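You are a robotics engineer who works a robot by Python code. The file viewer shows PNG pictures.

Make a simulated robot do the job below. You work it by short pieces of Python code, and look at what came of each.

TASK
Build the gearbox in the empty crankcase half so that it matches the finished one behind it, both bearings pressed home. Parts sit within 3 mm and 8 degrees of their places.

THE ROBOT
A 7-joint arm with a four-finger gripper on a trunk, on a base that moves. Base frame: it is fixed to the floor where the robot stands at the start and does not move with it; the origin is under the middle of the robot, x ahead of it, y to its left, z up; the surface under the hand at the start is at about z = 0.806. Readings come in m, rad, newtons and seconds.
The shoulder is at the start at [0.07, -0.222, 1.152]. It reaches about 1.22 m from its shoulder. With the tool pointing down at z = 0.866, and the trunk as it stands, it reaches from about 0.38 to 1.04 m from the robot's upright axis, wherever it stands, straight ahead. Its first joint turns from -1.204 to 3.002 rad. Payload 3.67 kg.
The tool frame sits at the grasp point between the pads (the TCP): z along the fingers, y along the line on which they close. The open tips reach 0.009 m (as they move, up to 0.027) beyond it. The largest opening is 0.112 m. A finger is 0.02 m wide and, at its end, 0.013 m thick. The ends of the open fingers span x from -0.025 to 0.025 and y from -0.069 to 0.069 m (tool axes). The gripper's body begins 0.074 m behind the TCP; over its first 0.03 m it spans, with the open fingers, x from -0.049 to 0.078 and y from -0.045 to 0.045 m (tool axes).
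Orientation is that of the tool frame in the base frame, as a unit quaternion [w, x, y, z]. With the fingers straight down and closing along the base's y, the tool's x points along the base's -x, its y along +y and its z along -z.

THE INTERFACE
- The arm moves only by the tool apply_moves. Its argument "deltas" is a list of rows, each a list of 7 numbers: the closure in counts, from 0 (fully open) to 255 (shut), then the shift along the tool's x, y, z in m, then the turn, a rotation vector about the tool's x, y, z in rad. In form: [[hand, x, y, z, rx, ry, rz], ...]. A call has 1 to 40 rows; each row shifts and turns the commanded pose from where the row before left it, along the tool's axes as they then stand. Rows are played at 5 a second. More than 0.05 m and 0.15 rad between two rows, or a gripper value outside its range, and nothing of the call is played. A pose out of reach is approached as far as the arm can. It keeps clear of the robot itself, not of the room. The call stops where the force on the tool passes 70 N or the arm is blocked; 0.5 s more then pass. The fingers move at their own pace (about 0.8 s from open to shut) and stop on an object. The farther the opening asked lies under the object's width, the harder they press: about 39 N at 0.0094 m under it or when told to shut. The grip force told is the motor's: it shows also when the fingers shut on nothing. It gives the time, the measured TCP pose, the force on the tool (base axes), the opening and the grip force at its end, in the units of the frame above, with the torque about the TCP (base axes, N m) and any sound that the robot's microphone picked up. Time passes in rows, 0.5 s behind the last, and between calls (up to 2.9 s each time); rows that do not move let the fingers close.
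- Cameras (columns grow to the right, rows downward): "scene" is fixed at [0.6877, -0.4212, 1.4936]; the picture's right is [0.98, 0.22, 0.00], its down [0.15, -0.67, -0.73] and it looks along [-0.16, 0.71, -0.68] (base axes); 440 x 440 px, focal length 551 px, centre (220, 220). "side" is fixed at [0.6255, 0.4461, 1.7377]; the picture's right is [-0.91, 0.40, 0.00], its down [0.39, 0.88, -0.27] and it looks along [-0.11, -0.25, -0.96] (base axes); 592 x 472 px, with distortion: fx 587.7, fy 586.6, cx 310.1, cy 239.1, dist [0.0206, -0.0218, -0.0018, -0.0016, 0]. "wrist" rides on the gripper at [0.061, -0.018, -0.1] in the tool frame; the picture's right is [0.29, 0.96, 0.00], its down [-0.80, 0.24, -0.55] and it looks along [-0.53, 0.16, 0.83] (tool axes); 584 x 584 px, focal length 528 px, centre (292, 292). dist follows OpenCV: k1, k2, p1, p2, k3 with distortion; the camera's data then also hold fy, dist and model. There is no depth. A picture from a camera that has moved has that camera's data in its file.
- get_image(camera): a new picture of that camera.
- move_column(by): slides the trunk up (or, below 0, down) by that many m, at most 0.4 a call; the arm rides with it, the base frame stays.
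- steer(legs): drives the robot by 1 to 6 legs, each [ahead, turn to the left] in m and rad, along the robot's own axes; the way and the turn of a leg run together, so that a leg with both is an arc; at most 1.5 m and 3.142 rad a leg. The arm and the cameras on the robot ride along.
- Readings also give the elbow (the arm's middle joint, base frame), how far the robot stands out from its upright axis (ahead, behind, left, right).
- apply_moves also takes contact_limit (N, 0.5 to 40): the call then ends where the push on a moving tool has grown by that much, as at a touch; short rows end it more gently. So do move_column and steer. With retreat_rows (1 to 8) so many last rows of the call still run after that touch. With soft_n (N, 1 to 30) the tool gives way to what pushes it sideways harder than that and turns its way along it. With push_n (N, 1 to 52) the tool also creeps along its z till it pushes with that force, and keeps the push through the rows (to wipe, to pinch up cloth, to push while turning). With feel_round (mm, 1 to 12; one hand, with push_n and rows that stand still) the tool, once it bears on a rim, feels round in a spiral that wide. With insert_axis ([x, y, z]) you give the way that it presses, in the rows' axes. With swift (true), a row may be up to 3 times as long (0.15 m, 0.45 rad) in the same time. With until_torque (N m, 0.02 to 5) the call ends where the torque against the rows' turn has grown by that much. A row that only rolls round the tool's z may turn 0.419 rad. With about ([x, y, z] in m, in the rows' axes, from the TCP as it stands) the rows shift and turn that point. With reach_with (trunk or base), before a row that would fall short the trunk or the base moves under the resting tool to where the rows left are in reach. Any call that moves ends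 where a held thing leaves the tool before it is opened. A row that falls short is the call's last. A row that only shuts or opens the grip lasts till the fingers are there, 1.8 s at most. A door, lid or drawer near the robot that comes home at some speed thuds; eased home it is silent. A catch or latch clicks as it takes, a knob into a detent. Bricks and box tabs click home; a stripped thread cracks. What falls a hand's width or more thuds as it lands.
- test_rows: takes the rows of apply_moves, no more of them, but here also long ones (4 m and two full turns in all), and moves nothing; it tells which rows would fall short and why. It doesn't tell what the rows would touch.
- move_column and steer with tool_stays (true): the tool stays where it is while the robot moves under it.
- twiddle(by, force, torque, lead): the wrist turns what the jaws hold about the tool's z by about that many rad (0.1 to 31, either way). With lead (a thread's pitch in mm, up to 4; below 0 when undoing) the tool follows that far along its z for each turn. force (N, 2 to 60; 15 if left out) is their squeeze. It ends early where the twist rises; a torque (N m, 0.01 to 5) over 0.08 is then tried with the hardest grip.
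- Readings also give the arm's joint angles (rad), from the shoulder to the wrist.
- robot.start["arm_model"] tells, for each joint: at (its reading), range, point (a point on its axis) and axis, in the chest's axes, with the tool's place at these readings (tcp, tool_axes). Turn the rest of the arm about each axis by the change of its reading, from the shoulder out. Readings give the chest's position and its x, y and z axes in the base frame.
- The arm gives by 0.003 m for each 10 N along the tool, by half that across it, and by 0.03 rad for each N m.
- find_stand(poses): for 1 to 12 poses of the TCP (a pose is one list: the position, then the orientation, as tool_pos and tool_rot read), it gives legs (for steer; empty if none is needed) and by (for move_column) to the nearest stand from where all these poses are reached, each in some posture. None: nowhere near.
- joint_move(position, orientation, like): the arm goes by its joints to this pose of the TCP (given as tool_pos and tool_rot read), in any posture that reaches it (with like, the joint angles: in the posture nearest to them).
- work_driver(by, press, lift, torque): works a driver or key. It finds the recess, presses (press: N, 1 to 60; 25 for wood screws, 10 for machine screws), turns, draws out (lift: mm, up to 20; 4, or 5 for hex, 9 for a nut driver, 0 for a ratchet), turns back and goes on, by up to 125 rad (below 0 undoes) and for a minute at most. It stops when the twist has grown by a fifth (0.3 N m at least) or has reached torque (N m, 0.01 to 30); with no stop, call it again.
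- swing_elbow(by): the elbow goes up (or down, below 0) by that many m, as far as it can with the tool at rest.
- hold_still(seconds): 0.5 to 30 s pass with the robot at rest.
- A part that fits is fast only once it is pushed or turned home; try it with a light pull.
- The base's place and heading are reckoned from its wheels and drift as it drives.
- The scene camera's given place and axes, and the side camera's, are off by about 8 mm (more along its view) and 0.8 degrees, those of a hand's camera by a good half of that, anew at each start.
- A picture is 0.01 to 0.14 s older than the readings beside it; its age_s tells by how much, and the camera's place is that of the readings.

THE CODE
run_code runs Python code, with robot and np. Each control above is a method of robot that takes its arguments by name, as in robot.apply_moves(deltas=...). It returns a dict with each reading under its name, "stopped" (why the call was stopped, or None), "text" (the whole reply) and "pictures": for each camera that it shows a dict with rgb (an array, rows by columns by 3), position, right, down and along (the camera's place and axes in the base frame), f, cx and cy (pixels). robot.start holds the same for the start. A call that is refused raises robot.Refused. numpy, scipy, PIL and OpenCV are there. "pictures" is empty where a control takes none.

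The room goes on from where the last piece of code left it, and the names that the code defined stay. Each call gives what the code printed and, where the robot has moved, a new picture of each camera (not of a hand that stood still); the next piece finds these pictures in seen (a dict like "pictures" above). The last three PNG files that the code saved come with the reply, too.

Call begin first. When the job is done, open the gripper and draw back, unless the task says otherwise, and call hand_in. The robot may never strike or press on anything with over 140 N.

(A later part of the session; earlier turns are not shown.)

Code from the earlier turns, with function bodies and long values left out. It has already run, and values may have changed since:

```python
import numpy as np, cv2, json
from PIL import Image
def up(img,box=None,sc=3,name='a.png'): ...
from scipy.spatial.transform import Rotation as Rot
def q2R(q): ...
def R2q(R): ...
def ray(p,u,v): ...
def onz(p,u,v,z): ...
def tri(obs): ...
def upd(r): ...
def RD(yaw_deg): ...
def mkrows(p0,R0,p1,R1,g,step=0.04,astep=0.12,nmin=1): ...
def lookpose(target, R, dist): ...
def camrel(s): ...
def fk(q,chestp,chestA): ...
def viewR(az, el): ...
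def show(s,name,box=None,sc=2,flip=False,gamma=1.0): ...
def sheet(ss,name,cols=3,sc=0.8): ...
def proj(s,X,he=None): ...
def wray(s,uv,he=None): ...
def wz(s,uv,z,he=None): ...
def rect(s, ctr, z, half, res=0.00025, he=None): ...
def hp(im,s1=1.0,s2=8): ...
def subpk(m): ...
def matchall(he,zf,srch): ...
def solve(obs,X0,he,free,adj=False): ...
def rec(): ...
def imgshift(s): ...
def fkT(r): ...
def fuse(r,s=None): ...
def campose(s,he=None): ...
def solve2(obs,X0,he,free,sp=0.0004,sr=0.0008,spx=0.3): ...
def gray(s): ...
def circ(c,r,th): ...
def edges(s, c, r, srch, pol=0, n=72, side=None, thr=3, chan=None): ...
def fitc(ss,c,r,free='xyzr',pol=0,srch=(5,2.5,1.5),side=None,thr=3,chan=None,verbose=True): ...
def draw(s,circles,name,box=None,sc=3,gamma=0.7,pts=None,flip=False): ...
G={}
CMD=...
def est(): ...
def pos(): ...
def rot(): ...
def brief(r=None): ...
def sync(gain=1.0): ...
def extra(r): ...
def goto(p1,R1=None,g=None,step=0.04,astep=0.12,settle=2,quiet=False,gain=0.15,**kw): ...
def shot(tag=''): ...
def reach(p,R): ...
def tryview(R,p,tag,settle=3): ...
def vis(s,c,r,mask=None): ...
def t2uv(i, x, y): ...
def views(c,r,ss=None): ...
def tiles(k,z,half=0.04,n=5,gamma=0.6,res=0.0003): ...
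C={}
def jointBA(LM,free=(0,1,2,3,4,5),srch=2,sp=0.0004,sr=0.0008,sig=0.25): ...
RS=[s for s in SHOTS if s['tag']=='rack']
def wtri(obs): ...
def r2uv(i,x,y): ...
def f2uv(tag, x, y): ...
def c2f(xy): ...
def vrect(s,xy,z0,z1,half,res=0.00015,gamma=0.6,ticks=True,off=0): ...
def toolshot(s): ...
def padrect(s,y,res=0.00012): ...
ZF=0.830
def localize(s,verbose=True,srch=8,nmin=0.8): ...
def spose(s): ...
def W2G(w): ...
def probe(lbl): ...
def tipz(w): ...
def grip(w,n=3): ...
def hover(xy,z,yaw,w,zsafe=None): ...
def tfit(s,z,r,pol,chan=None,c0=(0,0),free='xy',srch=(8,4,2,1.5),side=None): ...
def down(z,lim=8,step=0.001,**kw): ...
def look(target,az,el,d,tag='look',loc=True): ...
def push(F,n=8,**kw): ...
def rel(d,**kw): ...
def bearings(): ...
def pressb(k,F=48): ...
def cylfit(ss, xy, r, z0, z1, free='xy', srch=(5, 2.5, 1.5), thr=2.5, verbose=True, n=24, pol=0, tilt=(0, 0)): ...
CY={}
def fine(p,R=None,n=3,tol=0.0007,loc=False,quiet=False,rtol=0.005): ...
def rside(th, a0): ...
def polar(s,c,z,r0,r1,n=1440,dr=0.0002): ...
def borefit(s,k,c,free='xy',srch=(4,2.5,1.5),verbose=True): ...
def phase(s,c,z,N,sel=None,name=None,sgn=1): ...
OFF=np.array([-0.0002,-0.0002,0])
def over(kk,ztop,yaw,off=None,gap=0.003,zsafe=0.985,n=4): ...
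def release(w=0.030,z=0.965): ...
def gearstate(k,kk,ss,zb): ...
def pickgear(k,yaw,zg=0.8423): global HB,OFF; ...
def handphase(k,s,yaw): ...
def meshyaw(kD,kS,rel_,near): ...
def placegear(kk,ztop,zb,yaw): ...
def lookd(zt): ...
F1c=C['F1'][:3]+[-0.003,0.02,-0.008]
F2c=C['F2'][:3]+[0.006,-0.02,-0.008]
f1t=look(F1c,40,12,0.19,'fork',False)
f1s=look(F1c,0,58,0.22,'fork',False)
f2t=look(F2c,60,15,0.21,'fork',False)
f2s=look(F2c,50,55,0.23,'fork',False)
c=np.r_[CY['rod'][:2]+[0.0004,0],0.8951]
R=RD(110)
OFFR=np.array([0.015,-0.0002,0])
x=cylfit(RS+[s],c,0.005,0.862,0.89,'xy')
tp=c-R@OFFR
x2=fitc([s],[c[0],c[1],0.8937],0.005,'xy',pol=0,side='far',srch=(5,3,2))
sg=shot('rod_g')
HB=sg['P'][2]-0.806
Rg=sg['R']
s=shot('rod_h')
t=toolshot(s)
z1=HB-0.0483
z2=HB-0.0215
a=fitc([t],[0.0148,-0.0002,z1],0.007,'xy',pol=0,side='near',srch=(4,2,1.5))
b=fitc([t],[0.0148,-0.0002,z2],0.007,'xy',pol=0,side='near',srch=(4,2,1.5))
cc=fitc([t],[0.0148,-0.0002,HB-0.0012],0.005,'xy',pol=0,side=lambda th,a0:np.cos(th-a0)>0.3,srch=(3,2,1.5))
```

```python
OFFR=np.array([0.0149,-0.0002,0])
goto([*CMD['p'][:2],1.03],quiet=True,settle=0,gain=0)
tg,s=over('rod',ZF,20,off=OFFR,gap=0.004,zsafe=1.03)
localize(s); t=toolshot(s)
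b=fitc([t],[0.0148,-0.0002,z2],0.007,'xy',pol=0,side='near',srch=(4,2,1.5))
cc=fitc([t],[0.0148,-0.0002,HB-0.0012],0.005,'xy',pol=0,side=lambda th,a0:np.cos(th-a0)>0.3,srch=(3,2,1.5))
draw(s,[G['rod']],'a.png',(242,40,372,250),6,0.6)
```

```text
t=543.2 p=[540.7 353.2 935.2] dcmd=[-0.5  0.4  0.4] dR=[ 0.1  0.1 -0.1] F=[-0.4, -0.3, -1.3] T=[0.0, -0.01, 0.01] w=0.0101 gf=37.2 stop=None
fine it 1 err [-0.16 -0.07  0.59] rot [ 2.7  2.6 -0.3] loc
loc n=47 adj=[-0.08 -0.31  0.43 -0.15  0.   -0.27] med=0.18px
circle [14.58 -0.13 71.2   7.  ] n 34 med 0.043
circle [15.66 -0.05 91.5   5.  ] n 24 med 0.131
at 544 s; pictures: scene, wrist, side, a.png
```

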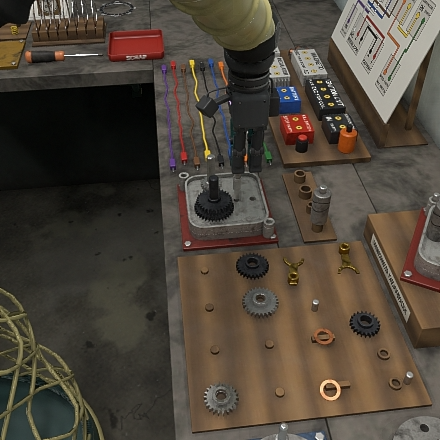

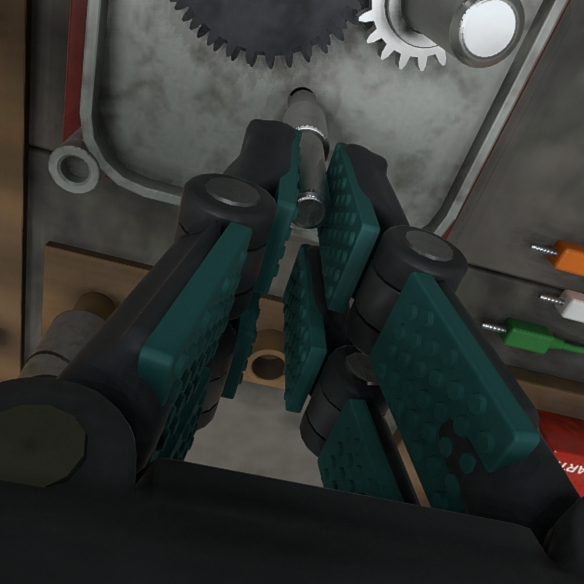

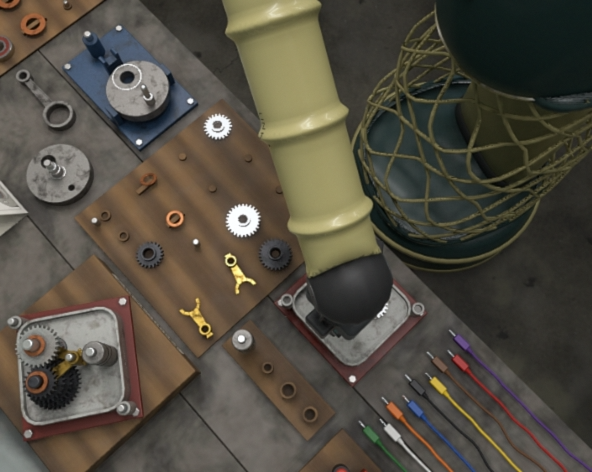

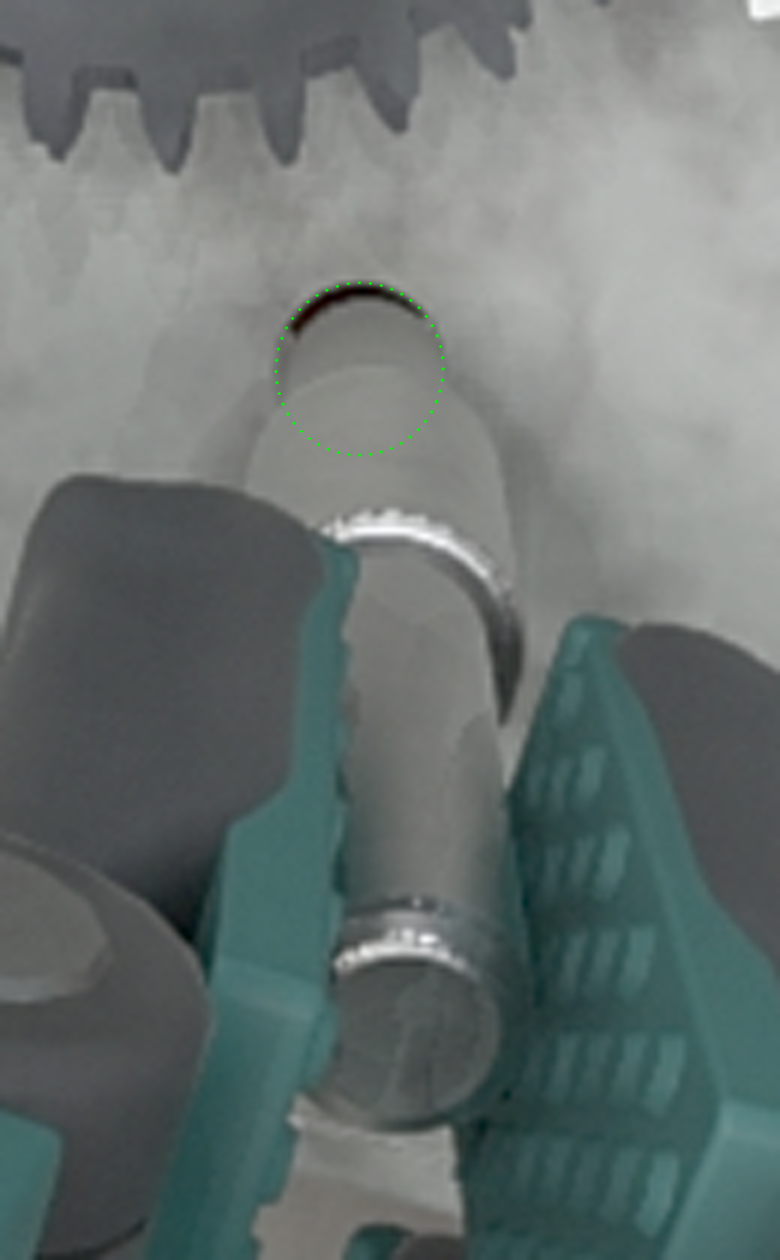

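```python
r=down(0.897,5,0.001)
s=shot('in'); localize(s); print(spose(s)[0]*1e3-[*tg[:2]*1e3,0])
show(s,'a.png',(192,40,442,290),4,False,0.7)
```

```text
t=550.2 p=[541.3 352.1 901.1] dcmd=[ 0.  -0.8  0.6] dR=[ 0.1  0.2 -0.1] F=[-1.0, 0.1, 1.9] T=[-0.01, 0.05, 0.0] w=0.0101 gf=37.3 stop=stopped in row 30: the force on the tool changed by as much as was asked; the commanded pose now lies on the row's line, as far along as the tool got
loc n=35 adj=[ 0.36  0.61  0.06 -0.09 -0.12  0.17] med=0.25px
[  0.7581  -0.1237 900.9292]
at 550 s; pictures: scene, wrist, side, a.png
```

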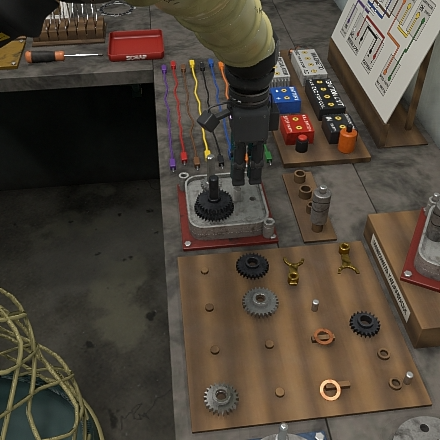

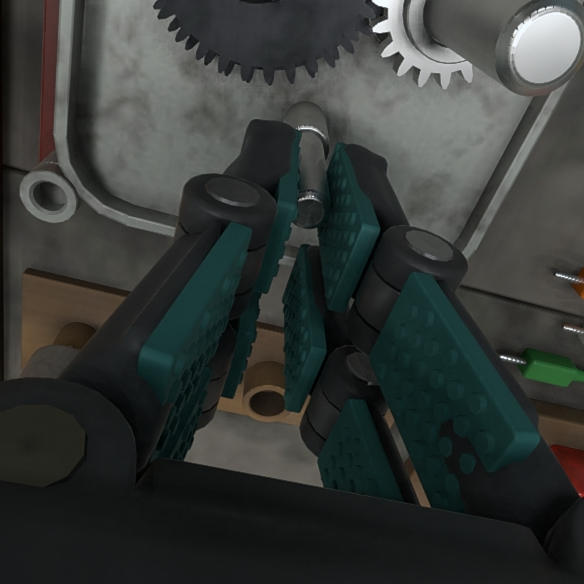

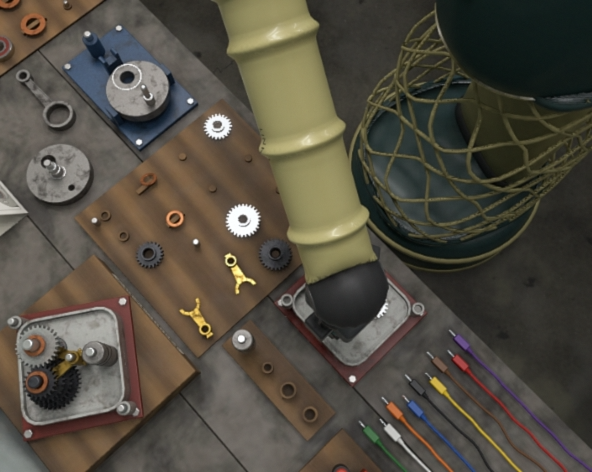

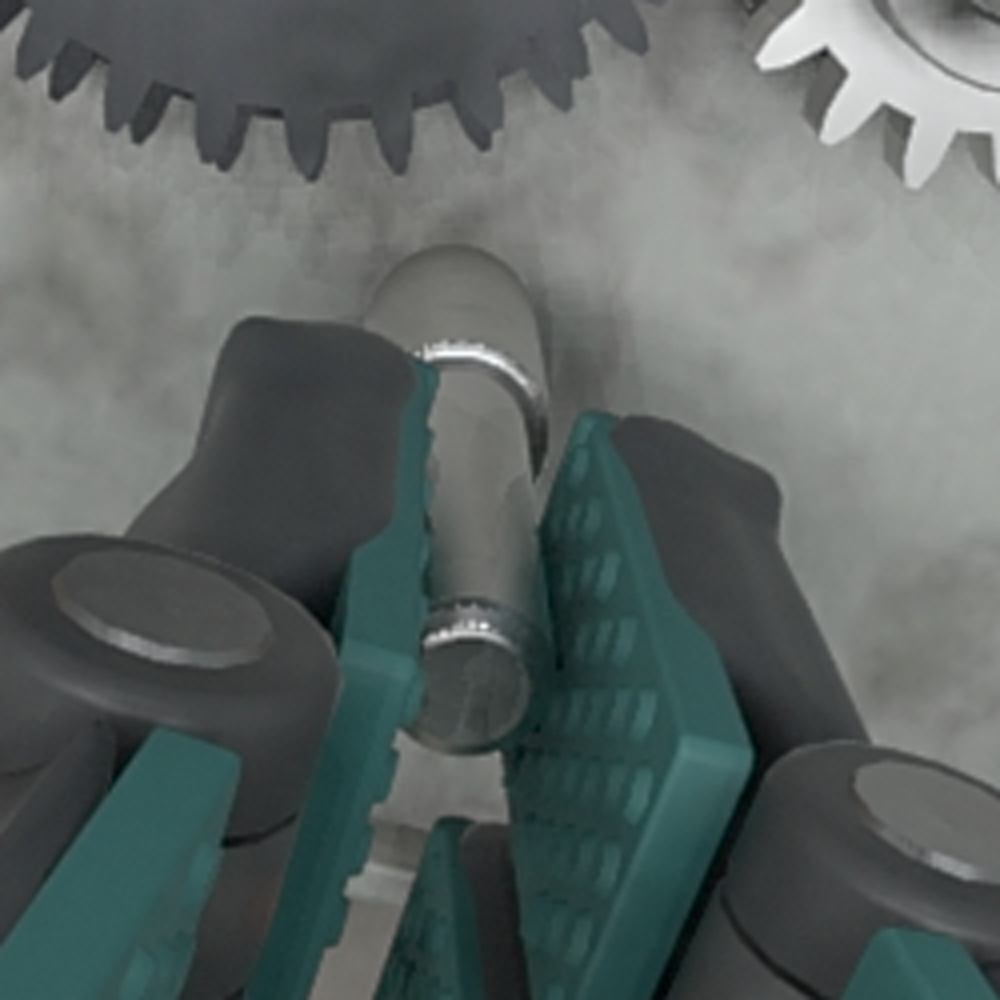

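```python
t=toolshot(s)
def onx(uv,x):
    o,d=wray(t,uv); return np.round((o+d*(x-o[0])/d[0])*1e3,1)
print('caps',onx((229,190),0.026),onx((428,246),0.026),'outer',onx((178,205),0.024),onx((466,262),0.024))
r=push(12,4); r=rel([0,0,0.003],step=0.002)
release(0.022,0.975)
for yw_ in (-83,97): print(yw_,reach([C['F1'][0],C['F1'][1],0.9],RD(yw_))[1][:150])
print(reach([G['rod'][0],G['rod'][1],0.93],RD(171.5))[1][:150])
def r2w(c_,half,res,px,py,z): return np.array([c_[0]+half-py*res,c_[1]+half-px*res,z])
FA={}
for k,c_,s_,tips in (('F1',F1c,f1t,[(101,225),(105,263),(130,459),(135,498)]),('F2',F2c,f2t,[(1238-693,168),(1246-693,206),(1292-693,400),(1297-693,438)])):
    T_=np.array([r2w(c_,0.045,0.00013,*p_,0.81) for p_ in tips]); hub=fitc([s_],C[k][:3],0.0061,'xy',pol=1,verbose=False)
    d=T_.mean(0)-hub[:3]; e=T_[3]+T_[2]-T_[1]-T_[0]
    FA[k]=np.degrees(np.arctan2(d[1],d[0])); print(k,FA[k],np.linalg.norm(d[:2]),np.degrees(np.arctan2(e[1],e[0])),hub)
```

```text
caps [ 26.  -18.4 -22.9] [ 26.   17.4 -23.3] outer [ 24.  -25.4 -29. ] [ 24.   26.4 -21.2]
t=551.4 p=[542.1 352.3 901.9] dcmd=[ 0.9 -0.6  1.4] dR=[ 0.1  0.3 -0.1] F=[-0.8, -0.2, 10.4] T=[-0.08, 0.19, -0.03] w=0.0101 gf=37.4 stop=None
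   >> mean force: [-0.54, -0.52, 9.71]
t=552.2 p=[541.6 351.2 901.4] dcmd=[ 0.4 -1.6 -0.4] dR=[ 0.3  0.3 -0.1] F=[-1.7, 1.5, 2.5] T=[0.08, 0.1, -0.03] w=0.0101 gf=36.9 stop=None
t=553.2 p=[541.5 352.  900.4] dcmd=[ 0.3 -0.9 -1.3] dR=[-0.1  0.2 -0.1] F=[-0.1, 0.7, -0.2] T=[-0.03, -0.02, -0.04] w=0.0216 gf=0.0 stop=None
-83 every row is in reach
97 every row is in reach
every row is in reach
F1 96.54406007124176 0.04976340224921373 -172.8298807114408 [0.6543 0.195  0.821  0.0061]
F2 -77.05475164832251 0.050446941449912616 -167.2491167381551 [0.7296 0.28   0.821  0.0061]
at 557 s; pictures: scene, wrist, side
```

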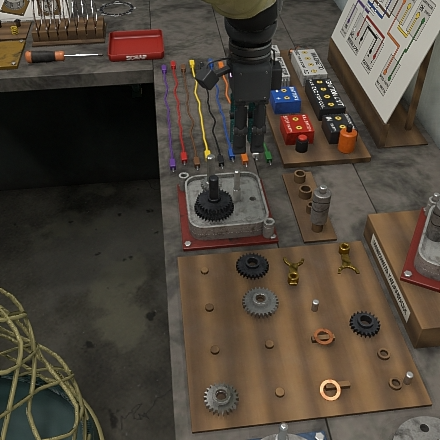

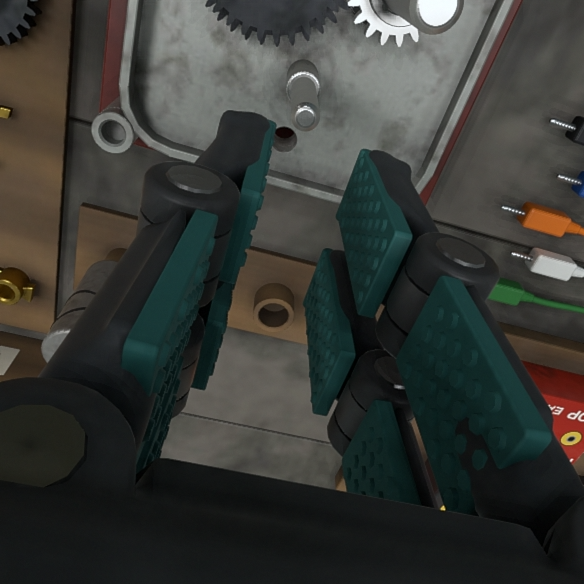

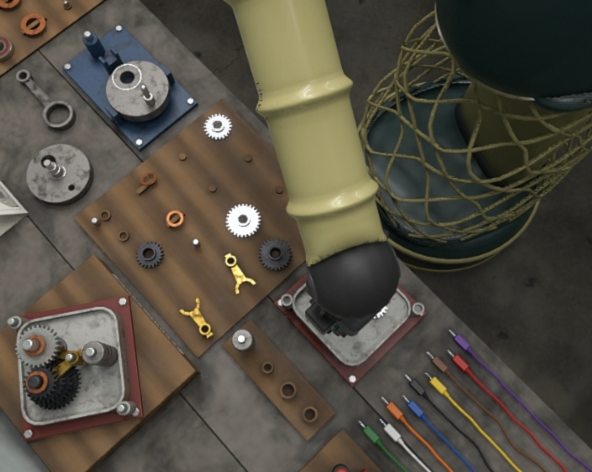

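```python
def forkoutline(ang,z,off=(0,0)):
    # outline points of the fork's arm in a frame with the boss at off and the arm along ang
    P_=[]
    for r_ in (0.0129,0.0179):
        for a_ in np.radians([-90+6,-56,-28,0,28,56,84]): P_.append([0.05-r_*np.cos(a_),r_*np.sin(a_)])
    P_=np.array(P_); c_,s_=np.cos(ang),np.sin(ang)
    return np.c_[off[0]+c_*P_[:,0]-s_*P_[:,1],off[1]+s_*P_[:,0]+c_*P_[:,1],np.full(len(P_),z)]
def pickfork(k,c,yaw,via):
    global HB
    goto([(CMD['p'][0]+c[0])/2,(CMD['p'][1]+c[1])/2,0.985],RD(via),quiet=True,settle=0,gain=0)
    hover(c,0.862,yaw,0.028,zsafe=0.985)
    s=fine([c[0],c[1],0.852],RD(yaw),n=2)
    x=fitc([s],[c[0],c[1],0.821],0.0061,'xy',pol=1,verbose=False); print('seen off',np.round((x[:2]-c[:2])*1e3,2))
    r=down(0.8392,3,0.0015)
    s=fine([c[0],c[1],0.8392],RD(yaw),n=1,tol=0.0008)
    r=grip(0.014,2); r=grip(0.003,3)
    sg=shot(k+'_g'); HB=sg['P'][2]-0.806; print('HB',HB)
    r=rel([0,0,0.012],step=0.003,contact_limit=12,quiet=True)
    r=rel([0,0,0.04],step=0.012)
    s=shot(k+'_h'); return sg,s
def forkview(s,name='a.png'):
    t=toolshot(s); res=0.00008
    xs=np.arange(0.062,-0.012,-res); ys=np.arange(-0.025,0.025,res)
    X=np.stack(np.broadcast_arrays(xs[:,None],ys[None,:],HB-0.004),-1); uv=proj(t,X).astype(np.float32)
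    im=(255*(cv2.remap(s['rgb'],uv[...,0],uv[...,1],cv2.INTER_CUBIC)/255.)**0.6).astype(np.uint8)
    for x in np.arange(-10,61,5):
        for y in np.arange(-20,21,5):
            cv2.circle(im,(int(round((y/1e3+0.025)/res)),int(round((0.062-x/1e3)/res))),2 if (y==0 or x==50) else 1,(0,255,0),-1)
    return im
sg,s=pickfork('F1',np.array([0.6541,0.1949,0.821]),FA['F1']-180,-30)
Image.fromarray(np.hstack([forkview(sg),forkview(s)])).save('a.png')
```

```text
t=562.6 p=[655.4 195.4 860.8] dcmd=[ 1.3  0.5 -1.2] dR=[ 0.1  0.  -0. ] F=[0.1, -0.4, 0.4] T=[0.04, 0.02, 0.02] w=0.0277 gf=0.0 stop=None
fine it 2 err [ 1.06 -0.89  0.51] rot [ 3.3 -0.8 -2.2] 
seen off [ 0.61 -1.37]
t=566.5 p=[654.9 194.7 839.1] dcmd=[ 0.8 -0.2 -0.1] dR=[ 0.2 -0.  -0. ] F=[-0.8, -0.5, -0.1] T=[0.01, 0.06, -0.01] w=0.0277 gf=0.0 stop=None
fine it 1 err [-0.05 -0.3   0.35] rot [ 2.9 -0.8 -0.9] 
t=568.1 p=[653.7 194.4 839.4] dcmd=[-0.4 -0.5  0.2] dR=[ 0.2  0.  -0.1] F=[-0.6, -0.6, 1.0] T=[-0.01, 0.01, -0.03] w=0.0148 gf=2.5 stop=None
t=569.1 p=[654.2 194.1 839.8] dcmd=[ 0.1 -0.8  0.6] dR=[ 0.2  0.  -0.1] F=[0.0, 0.2, -0.6] T=[-0.02, 0.02, -0.01] w=0.0147 gf=32.7 stop=None
HB 0.033402647320181944
t=572.0 p=[653.2 194.2 891.1] dcmd=[-0.9 -0.7 -0.1] dR=[ 0.2 -0.  -0. ] F=[-0.2, 0.9, -1.0] T=[-0.03, -0.02, -0.04] w=0.0147 gf=33.0 stop=None
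at 572 s; pictures: scene, wrist, side, a.png
```

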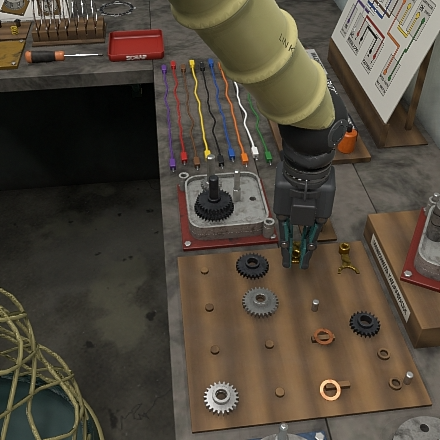

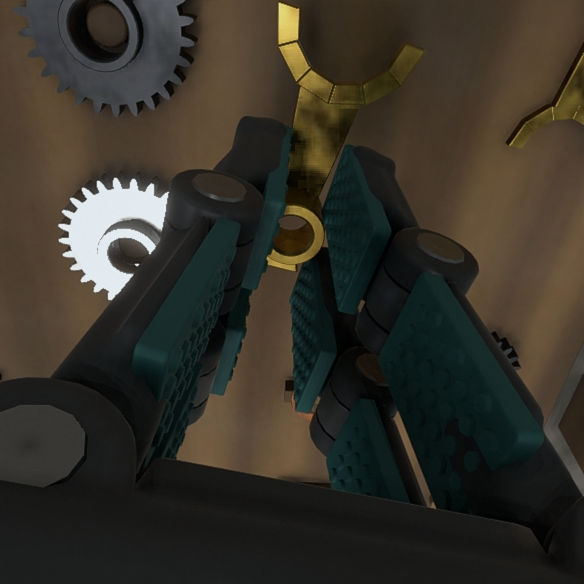

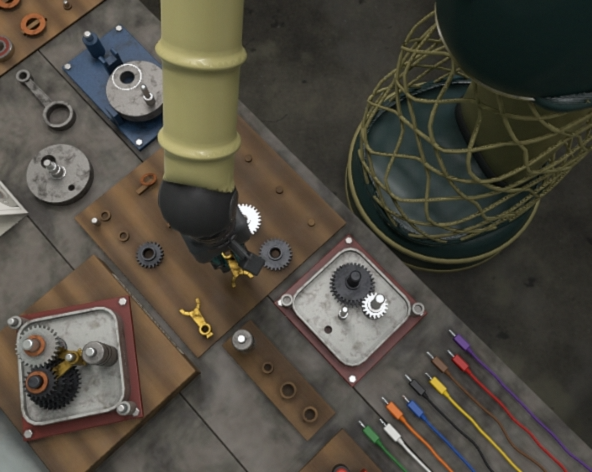

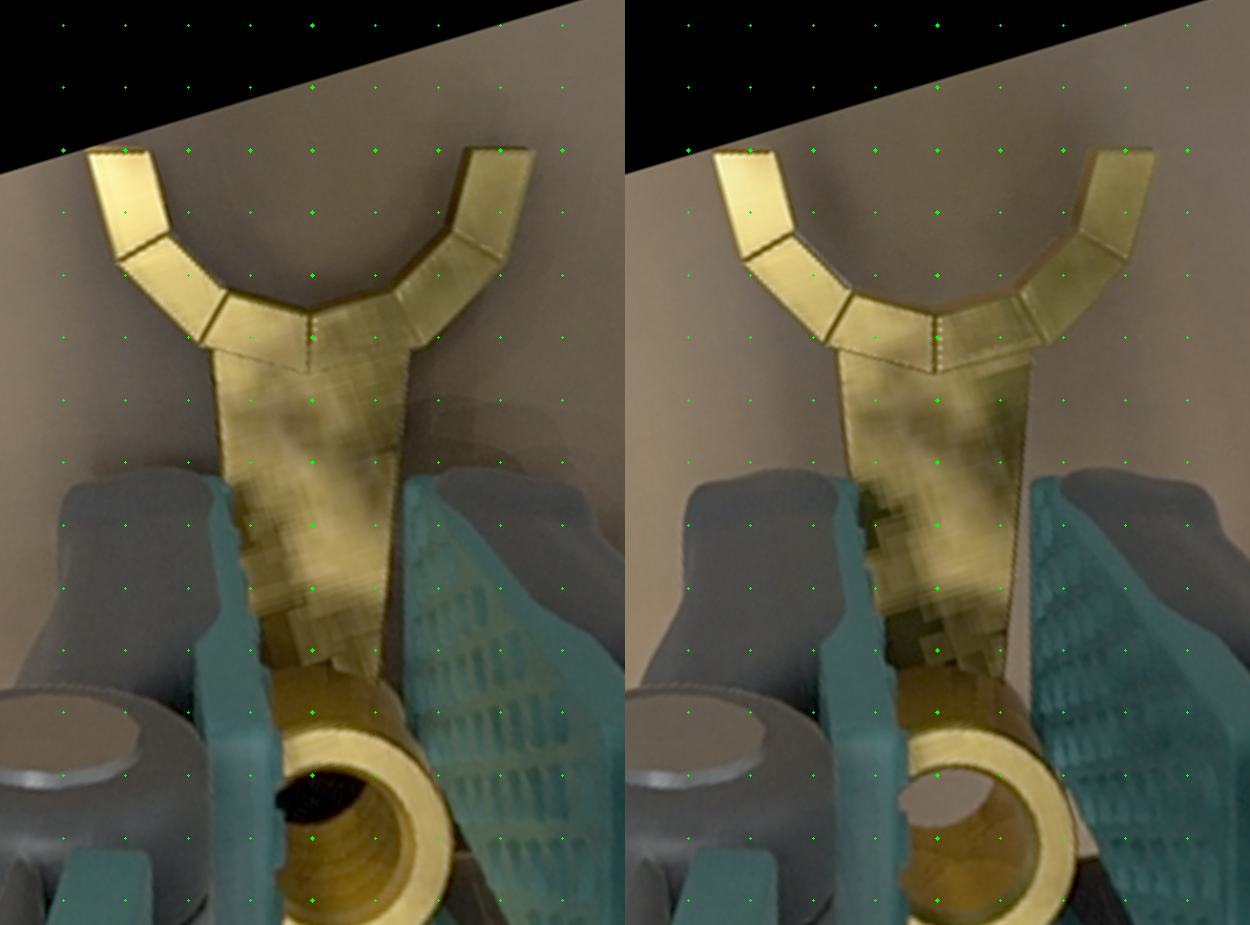

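```python
def forkyaw(kk): d=G[kk][:2]-G['rod'][:2]; return np.degrees(np.arctan2(d[1],d[0]))-180
yf=forkyaw('ps'); print(yf)
R=RD(yf); tg=np.r_[G['rod'][:2],0]-R@OFF
hover(tg,0.9156+0.012+HB,yf,None,zsafe=0.985)
s=fine([tg[0],tg[1],0.9156+0.006+HB],R,loc=True,tol=0.0008,n=2)
r=down(0.8976+0.005+HB,4,0.002)
s=fine([tg[0],tg[1],0.8976+0.003+HB],R,loc=True,tol=0.0004,n=4); localize(s)
draw(s,[[*G['rod'][:2],0.8965,0.005],[*G['ps'][:2],0.9143,0.0074]],'a.png',(192,0,492,300),4,0.6)
```

```text
-8.518969722476413
t=576.9 p=[527.3 348.5 961.1] dcmd=[0.2 0.7 0.1] dR=[-0.1  0.  -0.1] F=[0.3, -0.3, -0.6] T=[0.0, 0.0, -0.02] w=0.0147 gf=32.4 stop=None
fine it 1 err [ 0.15 -0.47  0.68] rot [-0.4 -0.9 -2. ] loc
t=580.1 p=[526.3 348.1 937.6] dcmd=[-0.8  0.3  1.6] dR=[-0. -0. -0.] F=[0.2, 0.1, -0.9] T=[0.03, -0.02, 0.0] w=0.0147 gf=32.2 stop=None
fine it 2 err [-0.23 -0.09 -0.26] rot [-1.9  0.5 -1. ] loc
loc n=13 adj=[ 0.42 -0.4   0.08 -0.05 -0.09 -0.23] med=0.24px
at 582 s; pictures: scene, wrist, side, a.png
```

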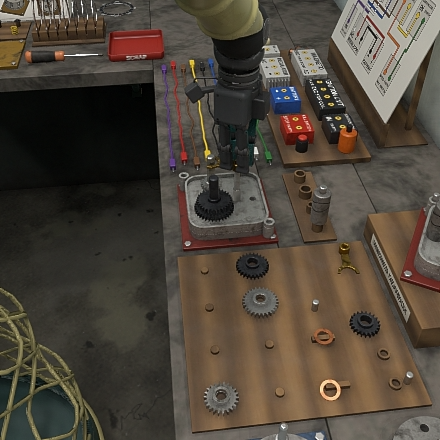

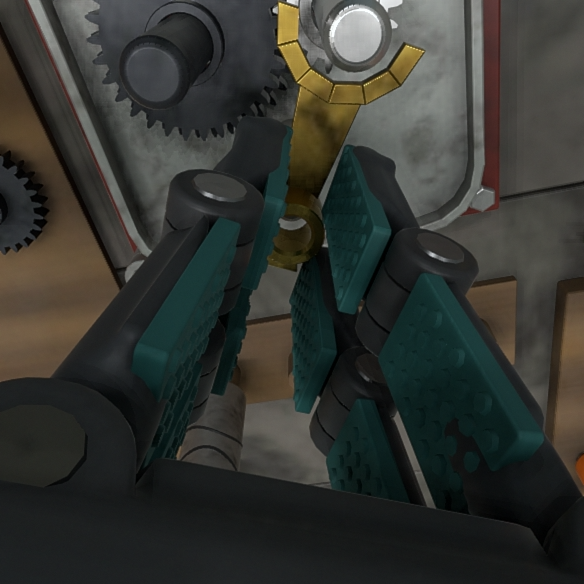

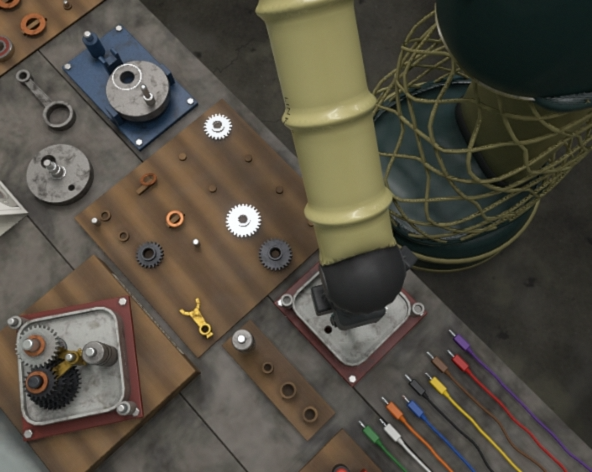

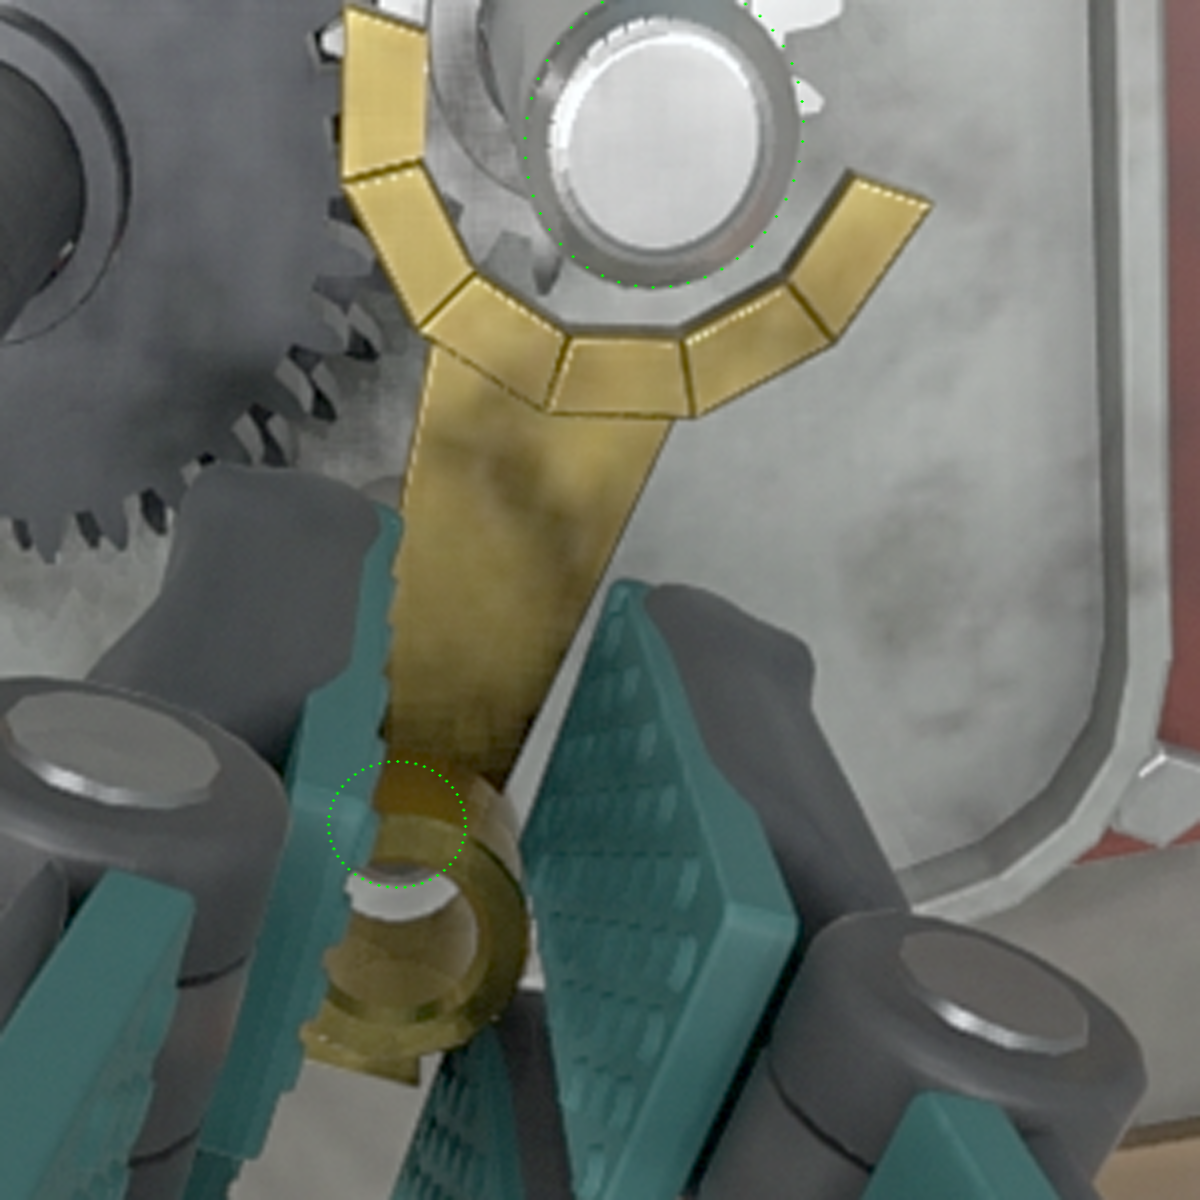

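```python
r=down(0.8976-0.012+HB,5,0.001)
if not r['stopped']: r=down(0.8675+HB,6,0.002)
if not r['stopped']:
    s=fine([tg[0],tg[1],CMD['p'][2]],R,loc=True,tol=0.0006,n=2)
    r=down(0.8545+HB,5,0.0008)
s=shot('in'); localize(s); print(spose(s)[0]*1e3-[*tg[:2]*1e3,HB*1e3])
show(s,'a.png',(192,0,492,300),4,False,0.6)
```

```text
t=585.3 p=[526.6 348.  917.9] dcmd=[-0.5  0.3 -1.1] dR=[-0.1  0.1 -0.1] F=[-0.4, -0.6, -0.5] T=[-0.03, -0.01, -0.02] w=0.0147 gf=32.7 stop=None
t=587.9 p=[526.6 347.3 900.7] dcmd=[-0.5 -0.5 -0.2] dR=[-0.1 -0.  -0.1] F=[0.0, -0.1, -0.8] T=[0.02, 0.02, 0.01] w=0.0147 gf=32.8 stop=None
fine it 1 err [-0.36  0.04 -0.21] rot [-2.   1.3 -1.8] loc
t=592.5 p=[527.2 348.2 890. ] dcmd=[0.1 0.4 0.5] dR=[-0.1 -0.  -0.1] F=[-0.6, 0.1, 1.6] T=[-0.01, 0.0, -0.03] w=0.0147 gf=33.5 stop=stopped in row 17: the force on the tool changed by as much as was asked; the commanded pose now lies on the row's line, as far along as the tool got
loc n=15 adj=[-0.34 -0.08  0.25 -0.08  0.04  0.07] med=0.19px
[  0.1224   0.0533 856.9094]
at 592 s; pictures: scene, wrist, side, a.png
```

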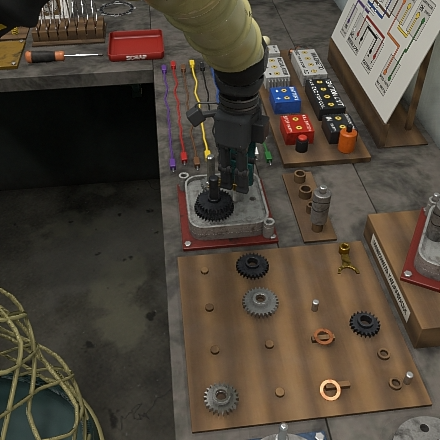

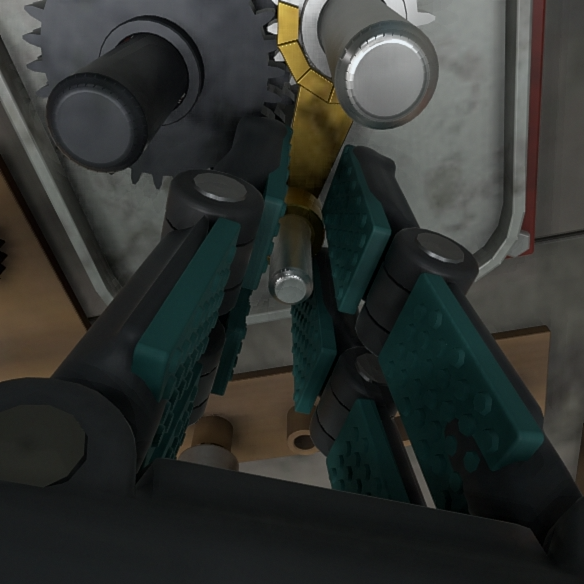

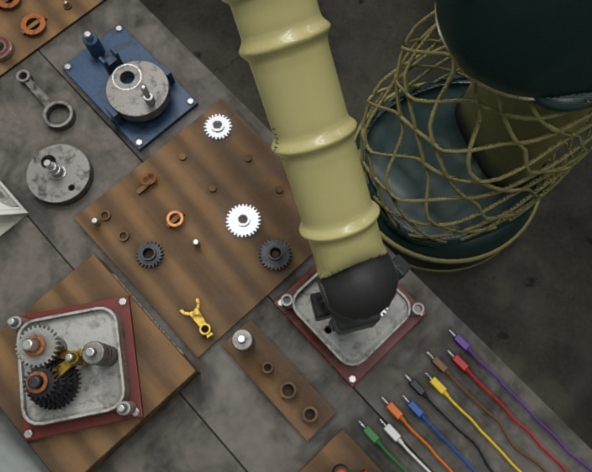

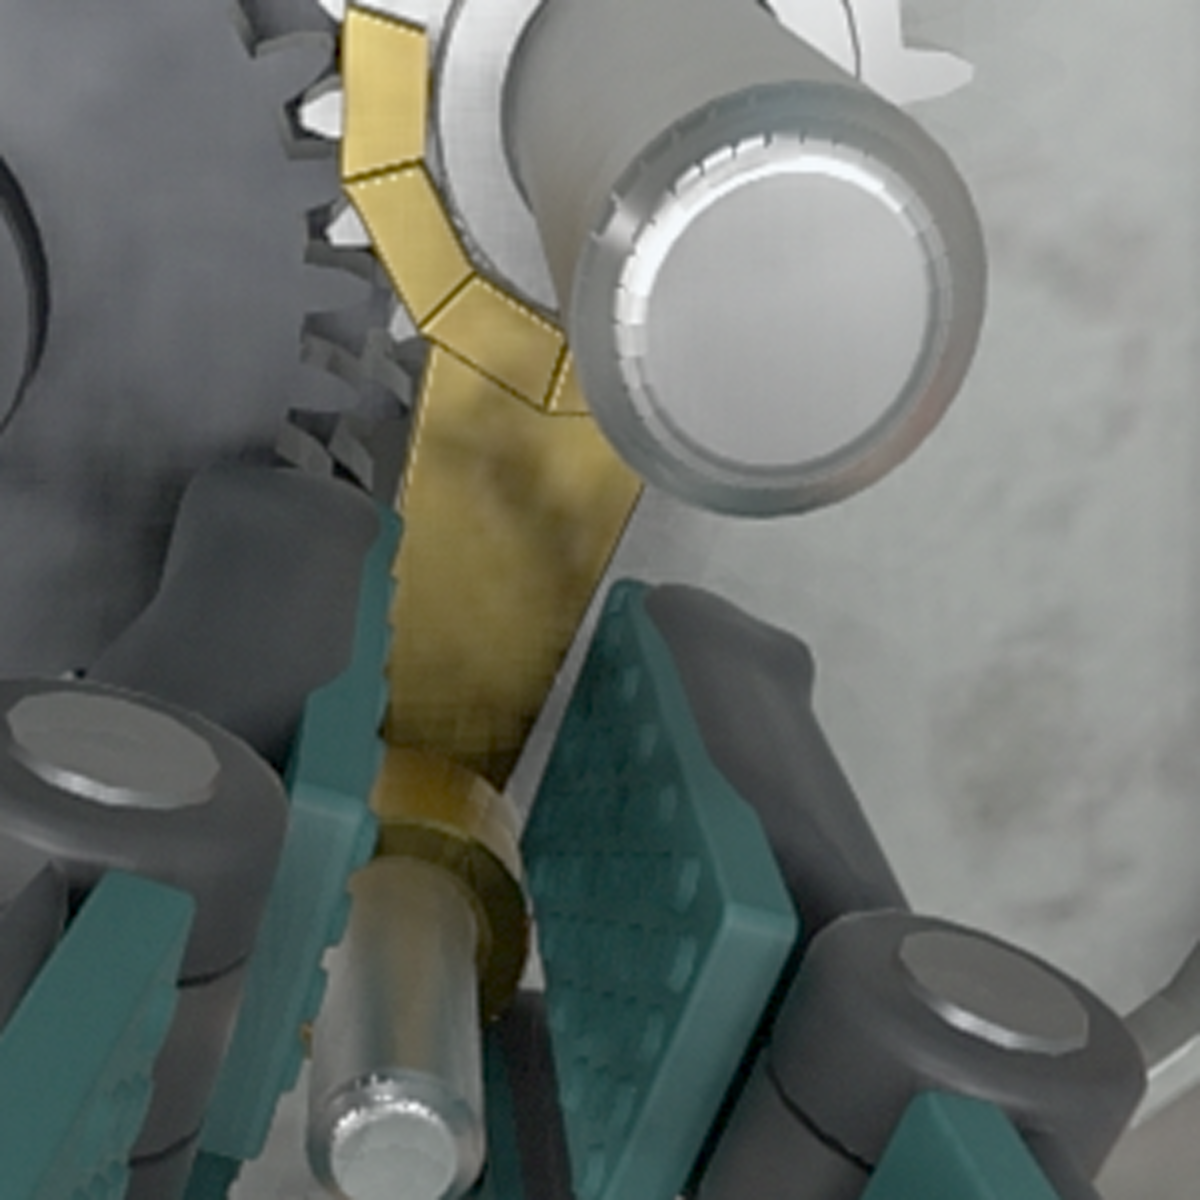

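```python
release(0.021,0.97)
k='D3'; s=pickgear(k,79); rlD=handphase(k,s,79); print('predicted',(np.degrees(rlD)+79)%(360/26))
e=placegear('pb',0.9058,0.8338+0.030,79)
```

```text
t=593.4 p=[527.5 348.7 889.6] dcmd=[0.4 0.9 0.1] dR=[-0.   0.1 -0.1] F=[0.1, -0.5, -0.6] T=[0.01, 0.01, 0.02] w=0.0212 gf=0.1 stop=None
t=602.7 p=[583.1 210.1 863.5] dcmd=[-0.2  0.1  1.5] dR=[0.1 0.  0.2] F=[0.4, -0.4, -0.5] T=[0.05, 0.0, -0.04] w=0.0313 gf=0.0 stop=None
fine it 1 err [-0.05  0.04  0.05] rot [2.4 0.9 3. ] 
seen off [-0.3   0.21]
t=605.3 p=[583.  210.1 841.4] dcmd=[-0.2  0.  -0.9] dR=[ 0.1 -0.   0.1] F=[0.0, -1.0, 0.5] T=[-0.01, 0.02, 0.0] w=0.0313 gf=0.0 stop=None
fine it 0 err [ 0.05  0.15 -0.76] rot [ 1.9 -0.2  1.8] 
t=606.1 p=[582.9 209.9 841.4] dcmd=[-0.4 -0.1 -0.9] dR=[0.1 0.1 0.1] F=[-0.4, 0.7, 0.7] T=[0.01, 0.02, -0.01] w=0.0216 gf=8.7 stop=None
t=607.1 p=[582.9 209.9 841.4] dcmd=[-0.4 -0.1 -0.9] dR=[0.1 0.1 0.1] F=[0.7, 0.3, 0.4] T=[-0.04, 0.02, 0.0] w=0.0216 gf=37.2 stop=None
HB 0.03548582119500521
t=610.4 p=[583.2 210.2 894.2] dcmd=[-0.1  0.2 -0.1] dR=[0.2 0.1 0.1] F=[0.7, 0.0, -0.8] T=[0.03, -0.01, -0.04] w=0.0216 gf=36.5 stop=None
circle [ 0.11 -0.23 20.99  8.8 ] n 67 med 0.05
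hand phase 0.85 at yaw 79.0, q=0.56
predicted 0.846558428196758
t=613.7 p=[493.3 307.4 952.6] dcmd=[-0.7 -2.5 -0.7] dR=[0.1 0.1 0.2] F=[0.7, -0.1, -0.2] T=[0.02, -0.01, 0.0] w=0.0216 gf=36.7 stop=None
fine it 4 err [-0.07  0.29  0.38] rot [-5.4  0.4  3.1] loc
t=620.3 p=[495.7 310.5 930.1] dcmd=[1.6 0.7 0.8] dR=[ 0.1 -0.3  0. ] F=[-0.3, -1.0, -0.2] T=[-0.03, 0.03, 0.01] w=0.0216 gf=36.7 stop=None
t=622.3 p=[494.7 309.9 913.3] dcmd=[0.7 0.1 1. ] dR=[ 0.1 -0.3  0.1] F=[0.2, -0.5, -1.6] T=[-0.04, 0.01, -0.03] w=0.0216 gf=36.6 stop=None
fine it 1 err [0.07 0.29 0.12] rot [ 2.4 -4.   1.9] loc
t=627.1 p=[494.8 310.3 900.1] dcmd=[0.8 0.5 0.1] dR=[-0.  -0.  -0.2] F=[-0.4, -0.5, 0.2] T=[0.03, 0.01, 0.05] w=0.0216 gf=36.7 stop=stopped in row 18: the force on the tool changed by as much as was asked; the commanded pose now lies on the row's line, as far along as the tool got
loc n=31 adj=[-0.57 -0.2   0.41 -0.4   0.06 -0.22] med=0.17px
xy err, bottom z [  0.1417   0.3956 864.8744]
at 627 s; pictures: scene, wrist, side, a.png, b.png
```

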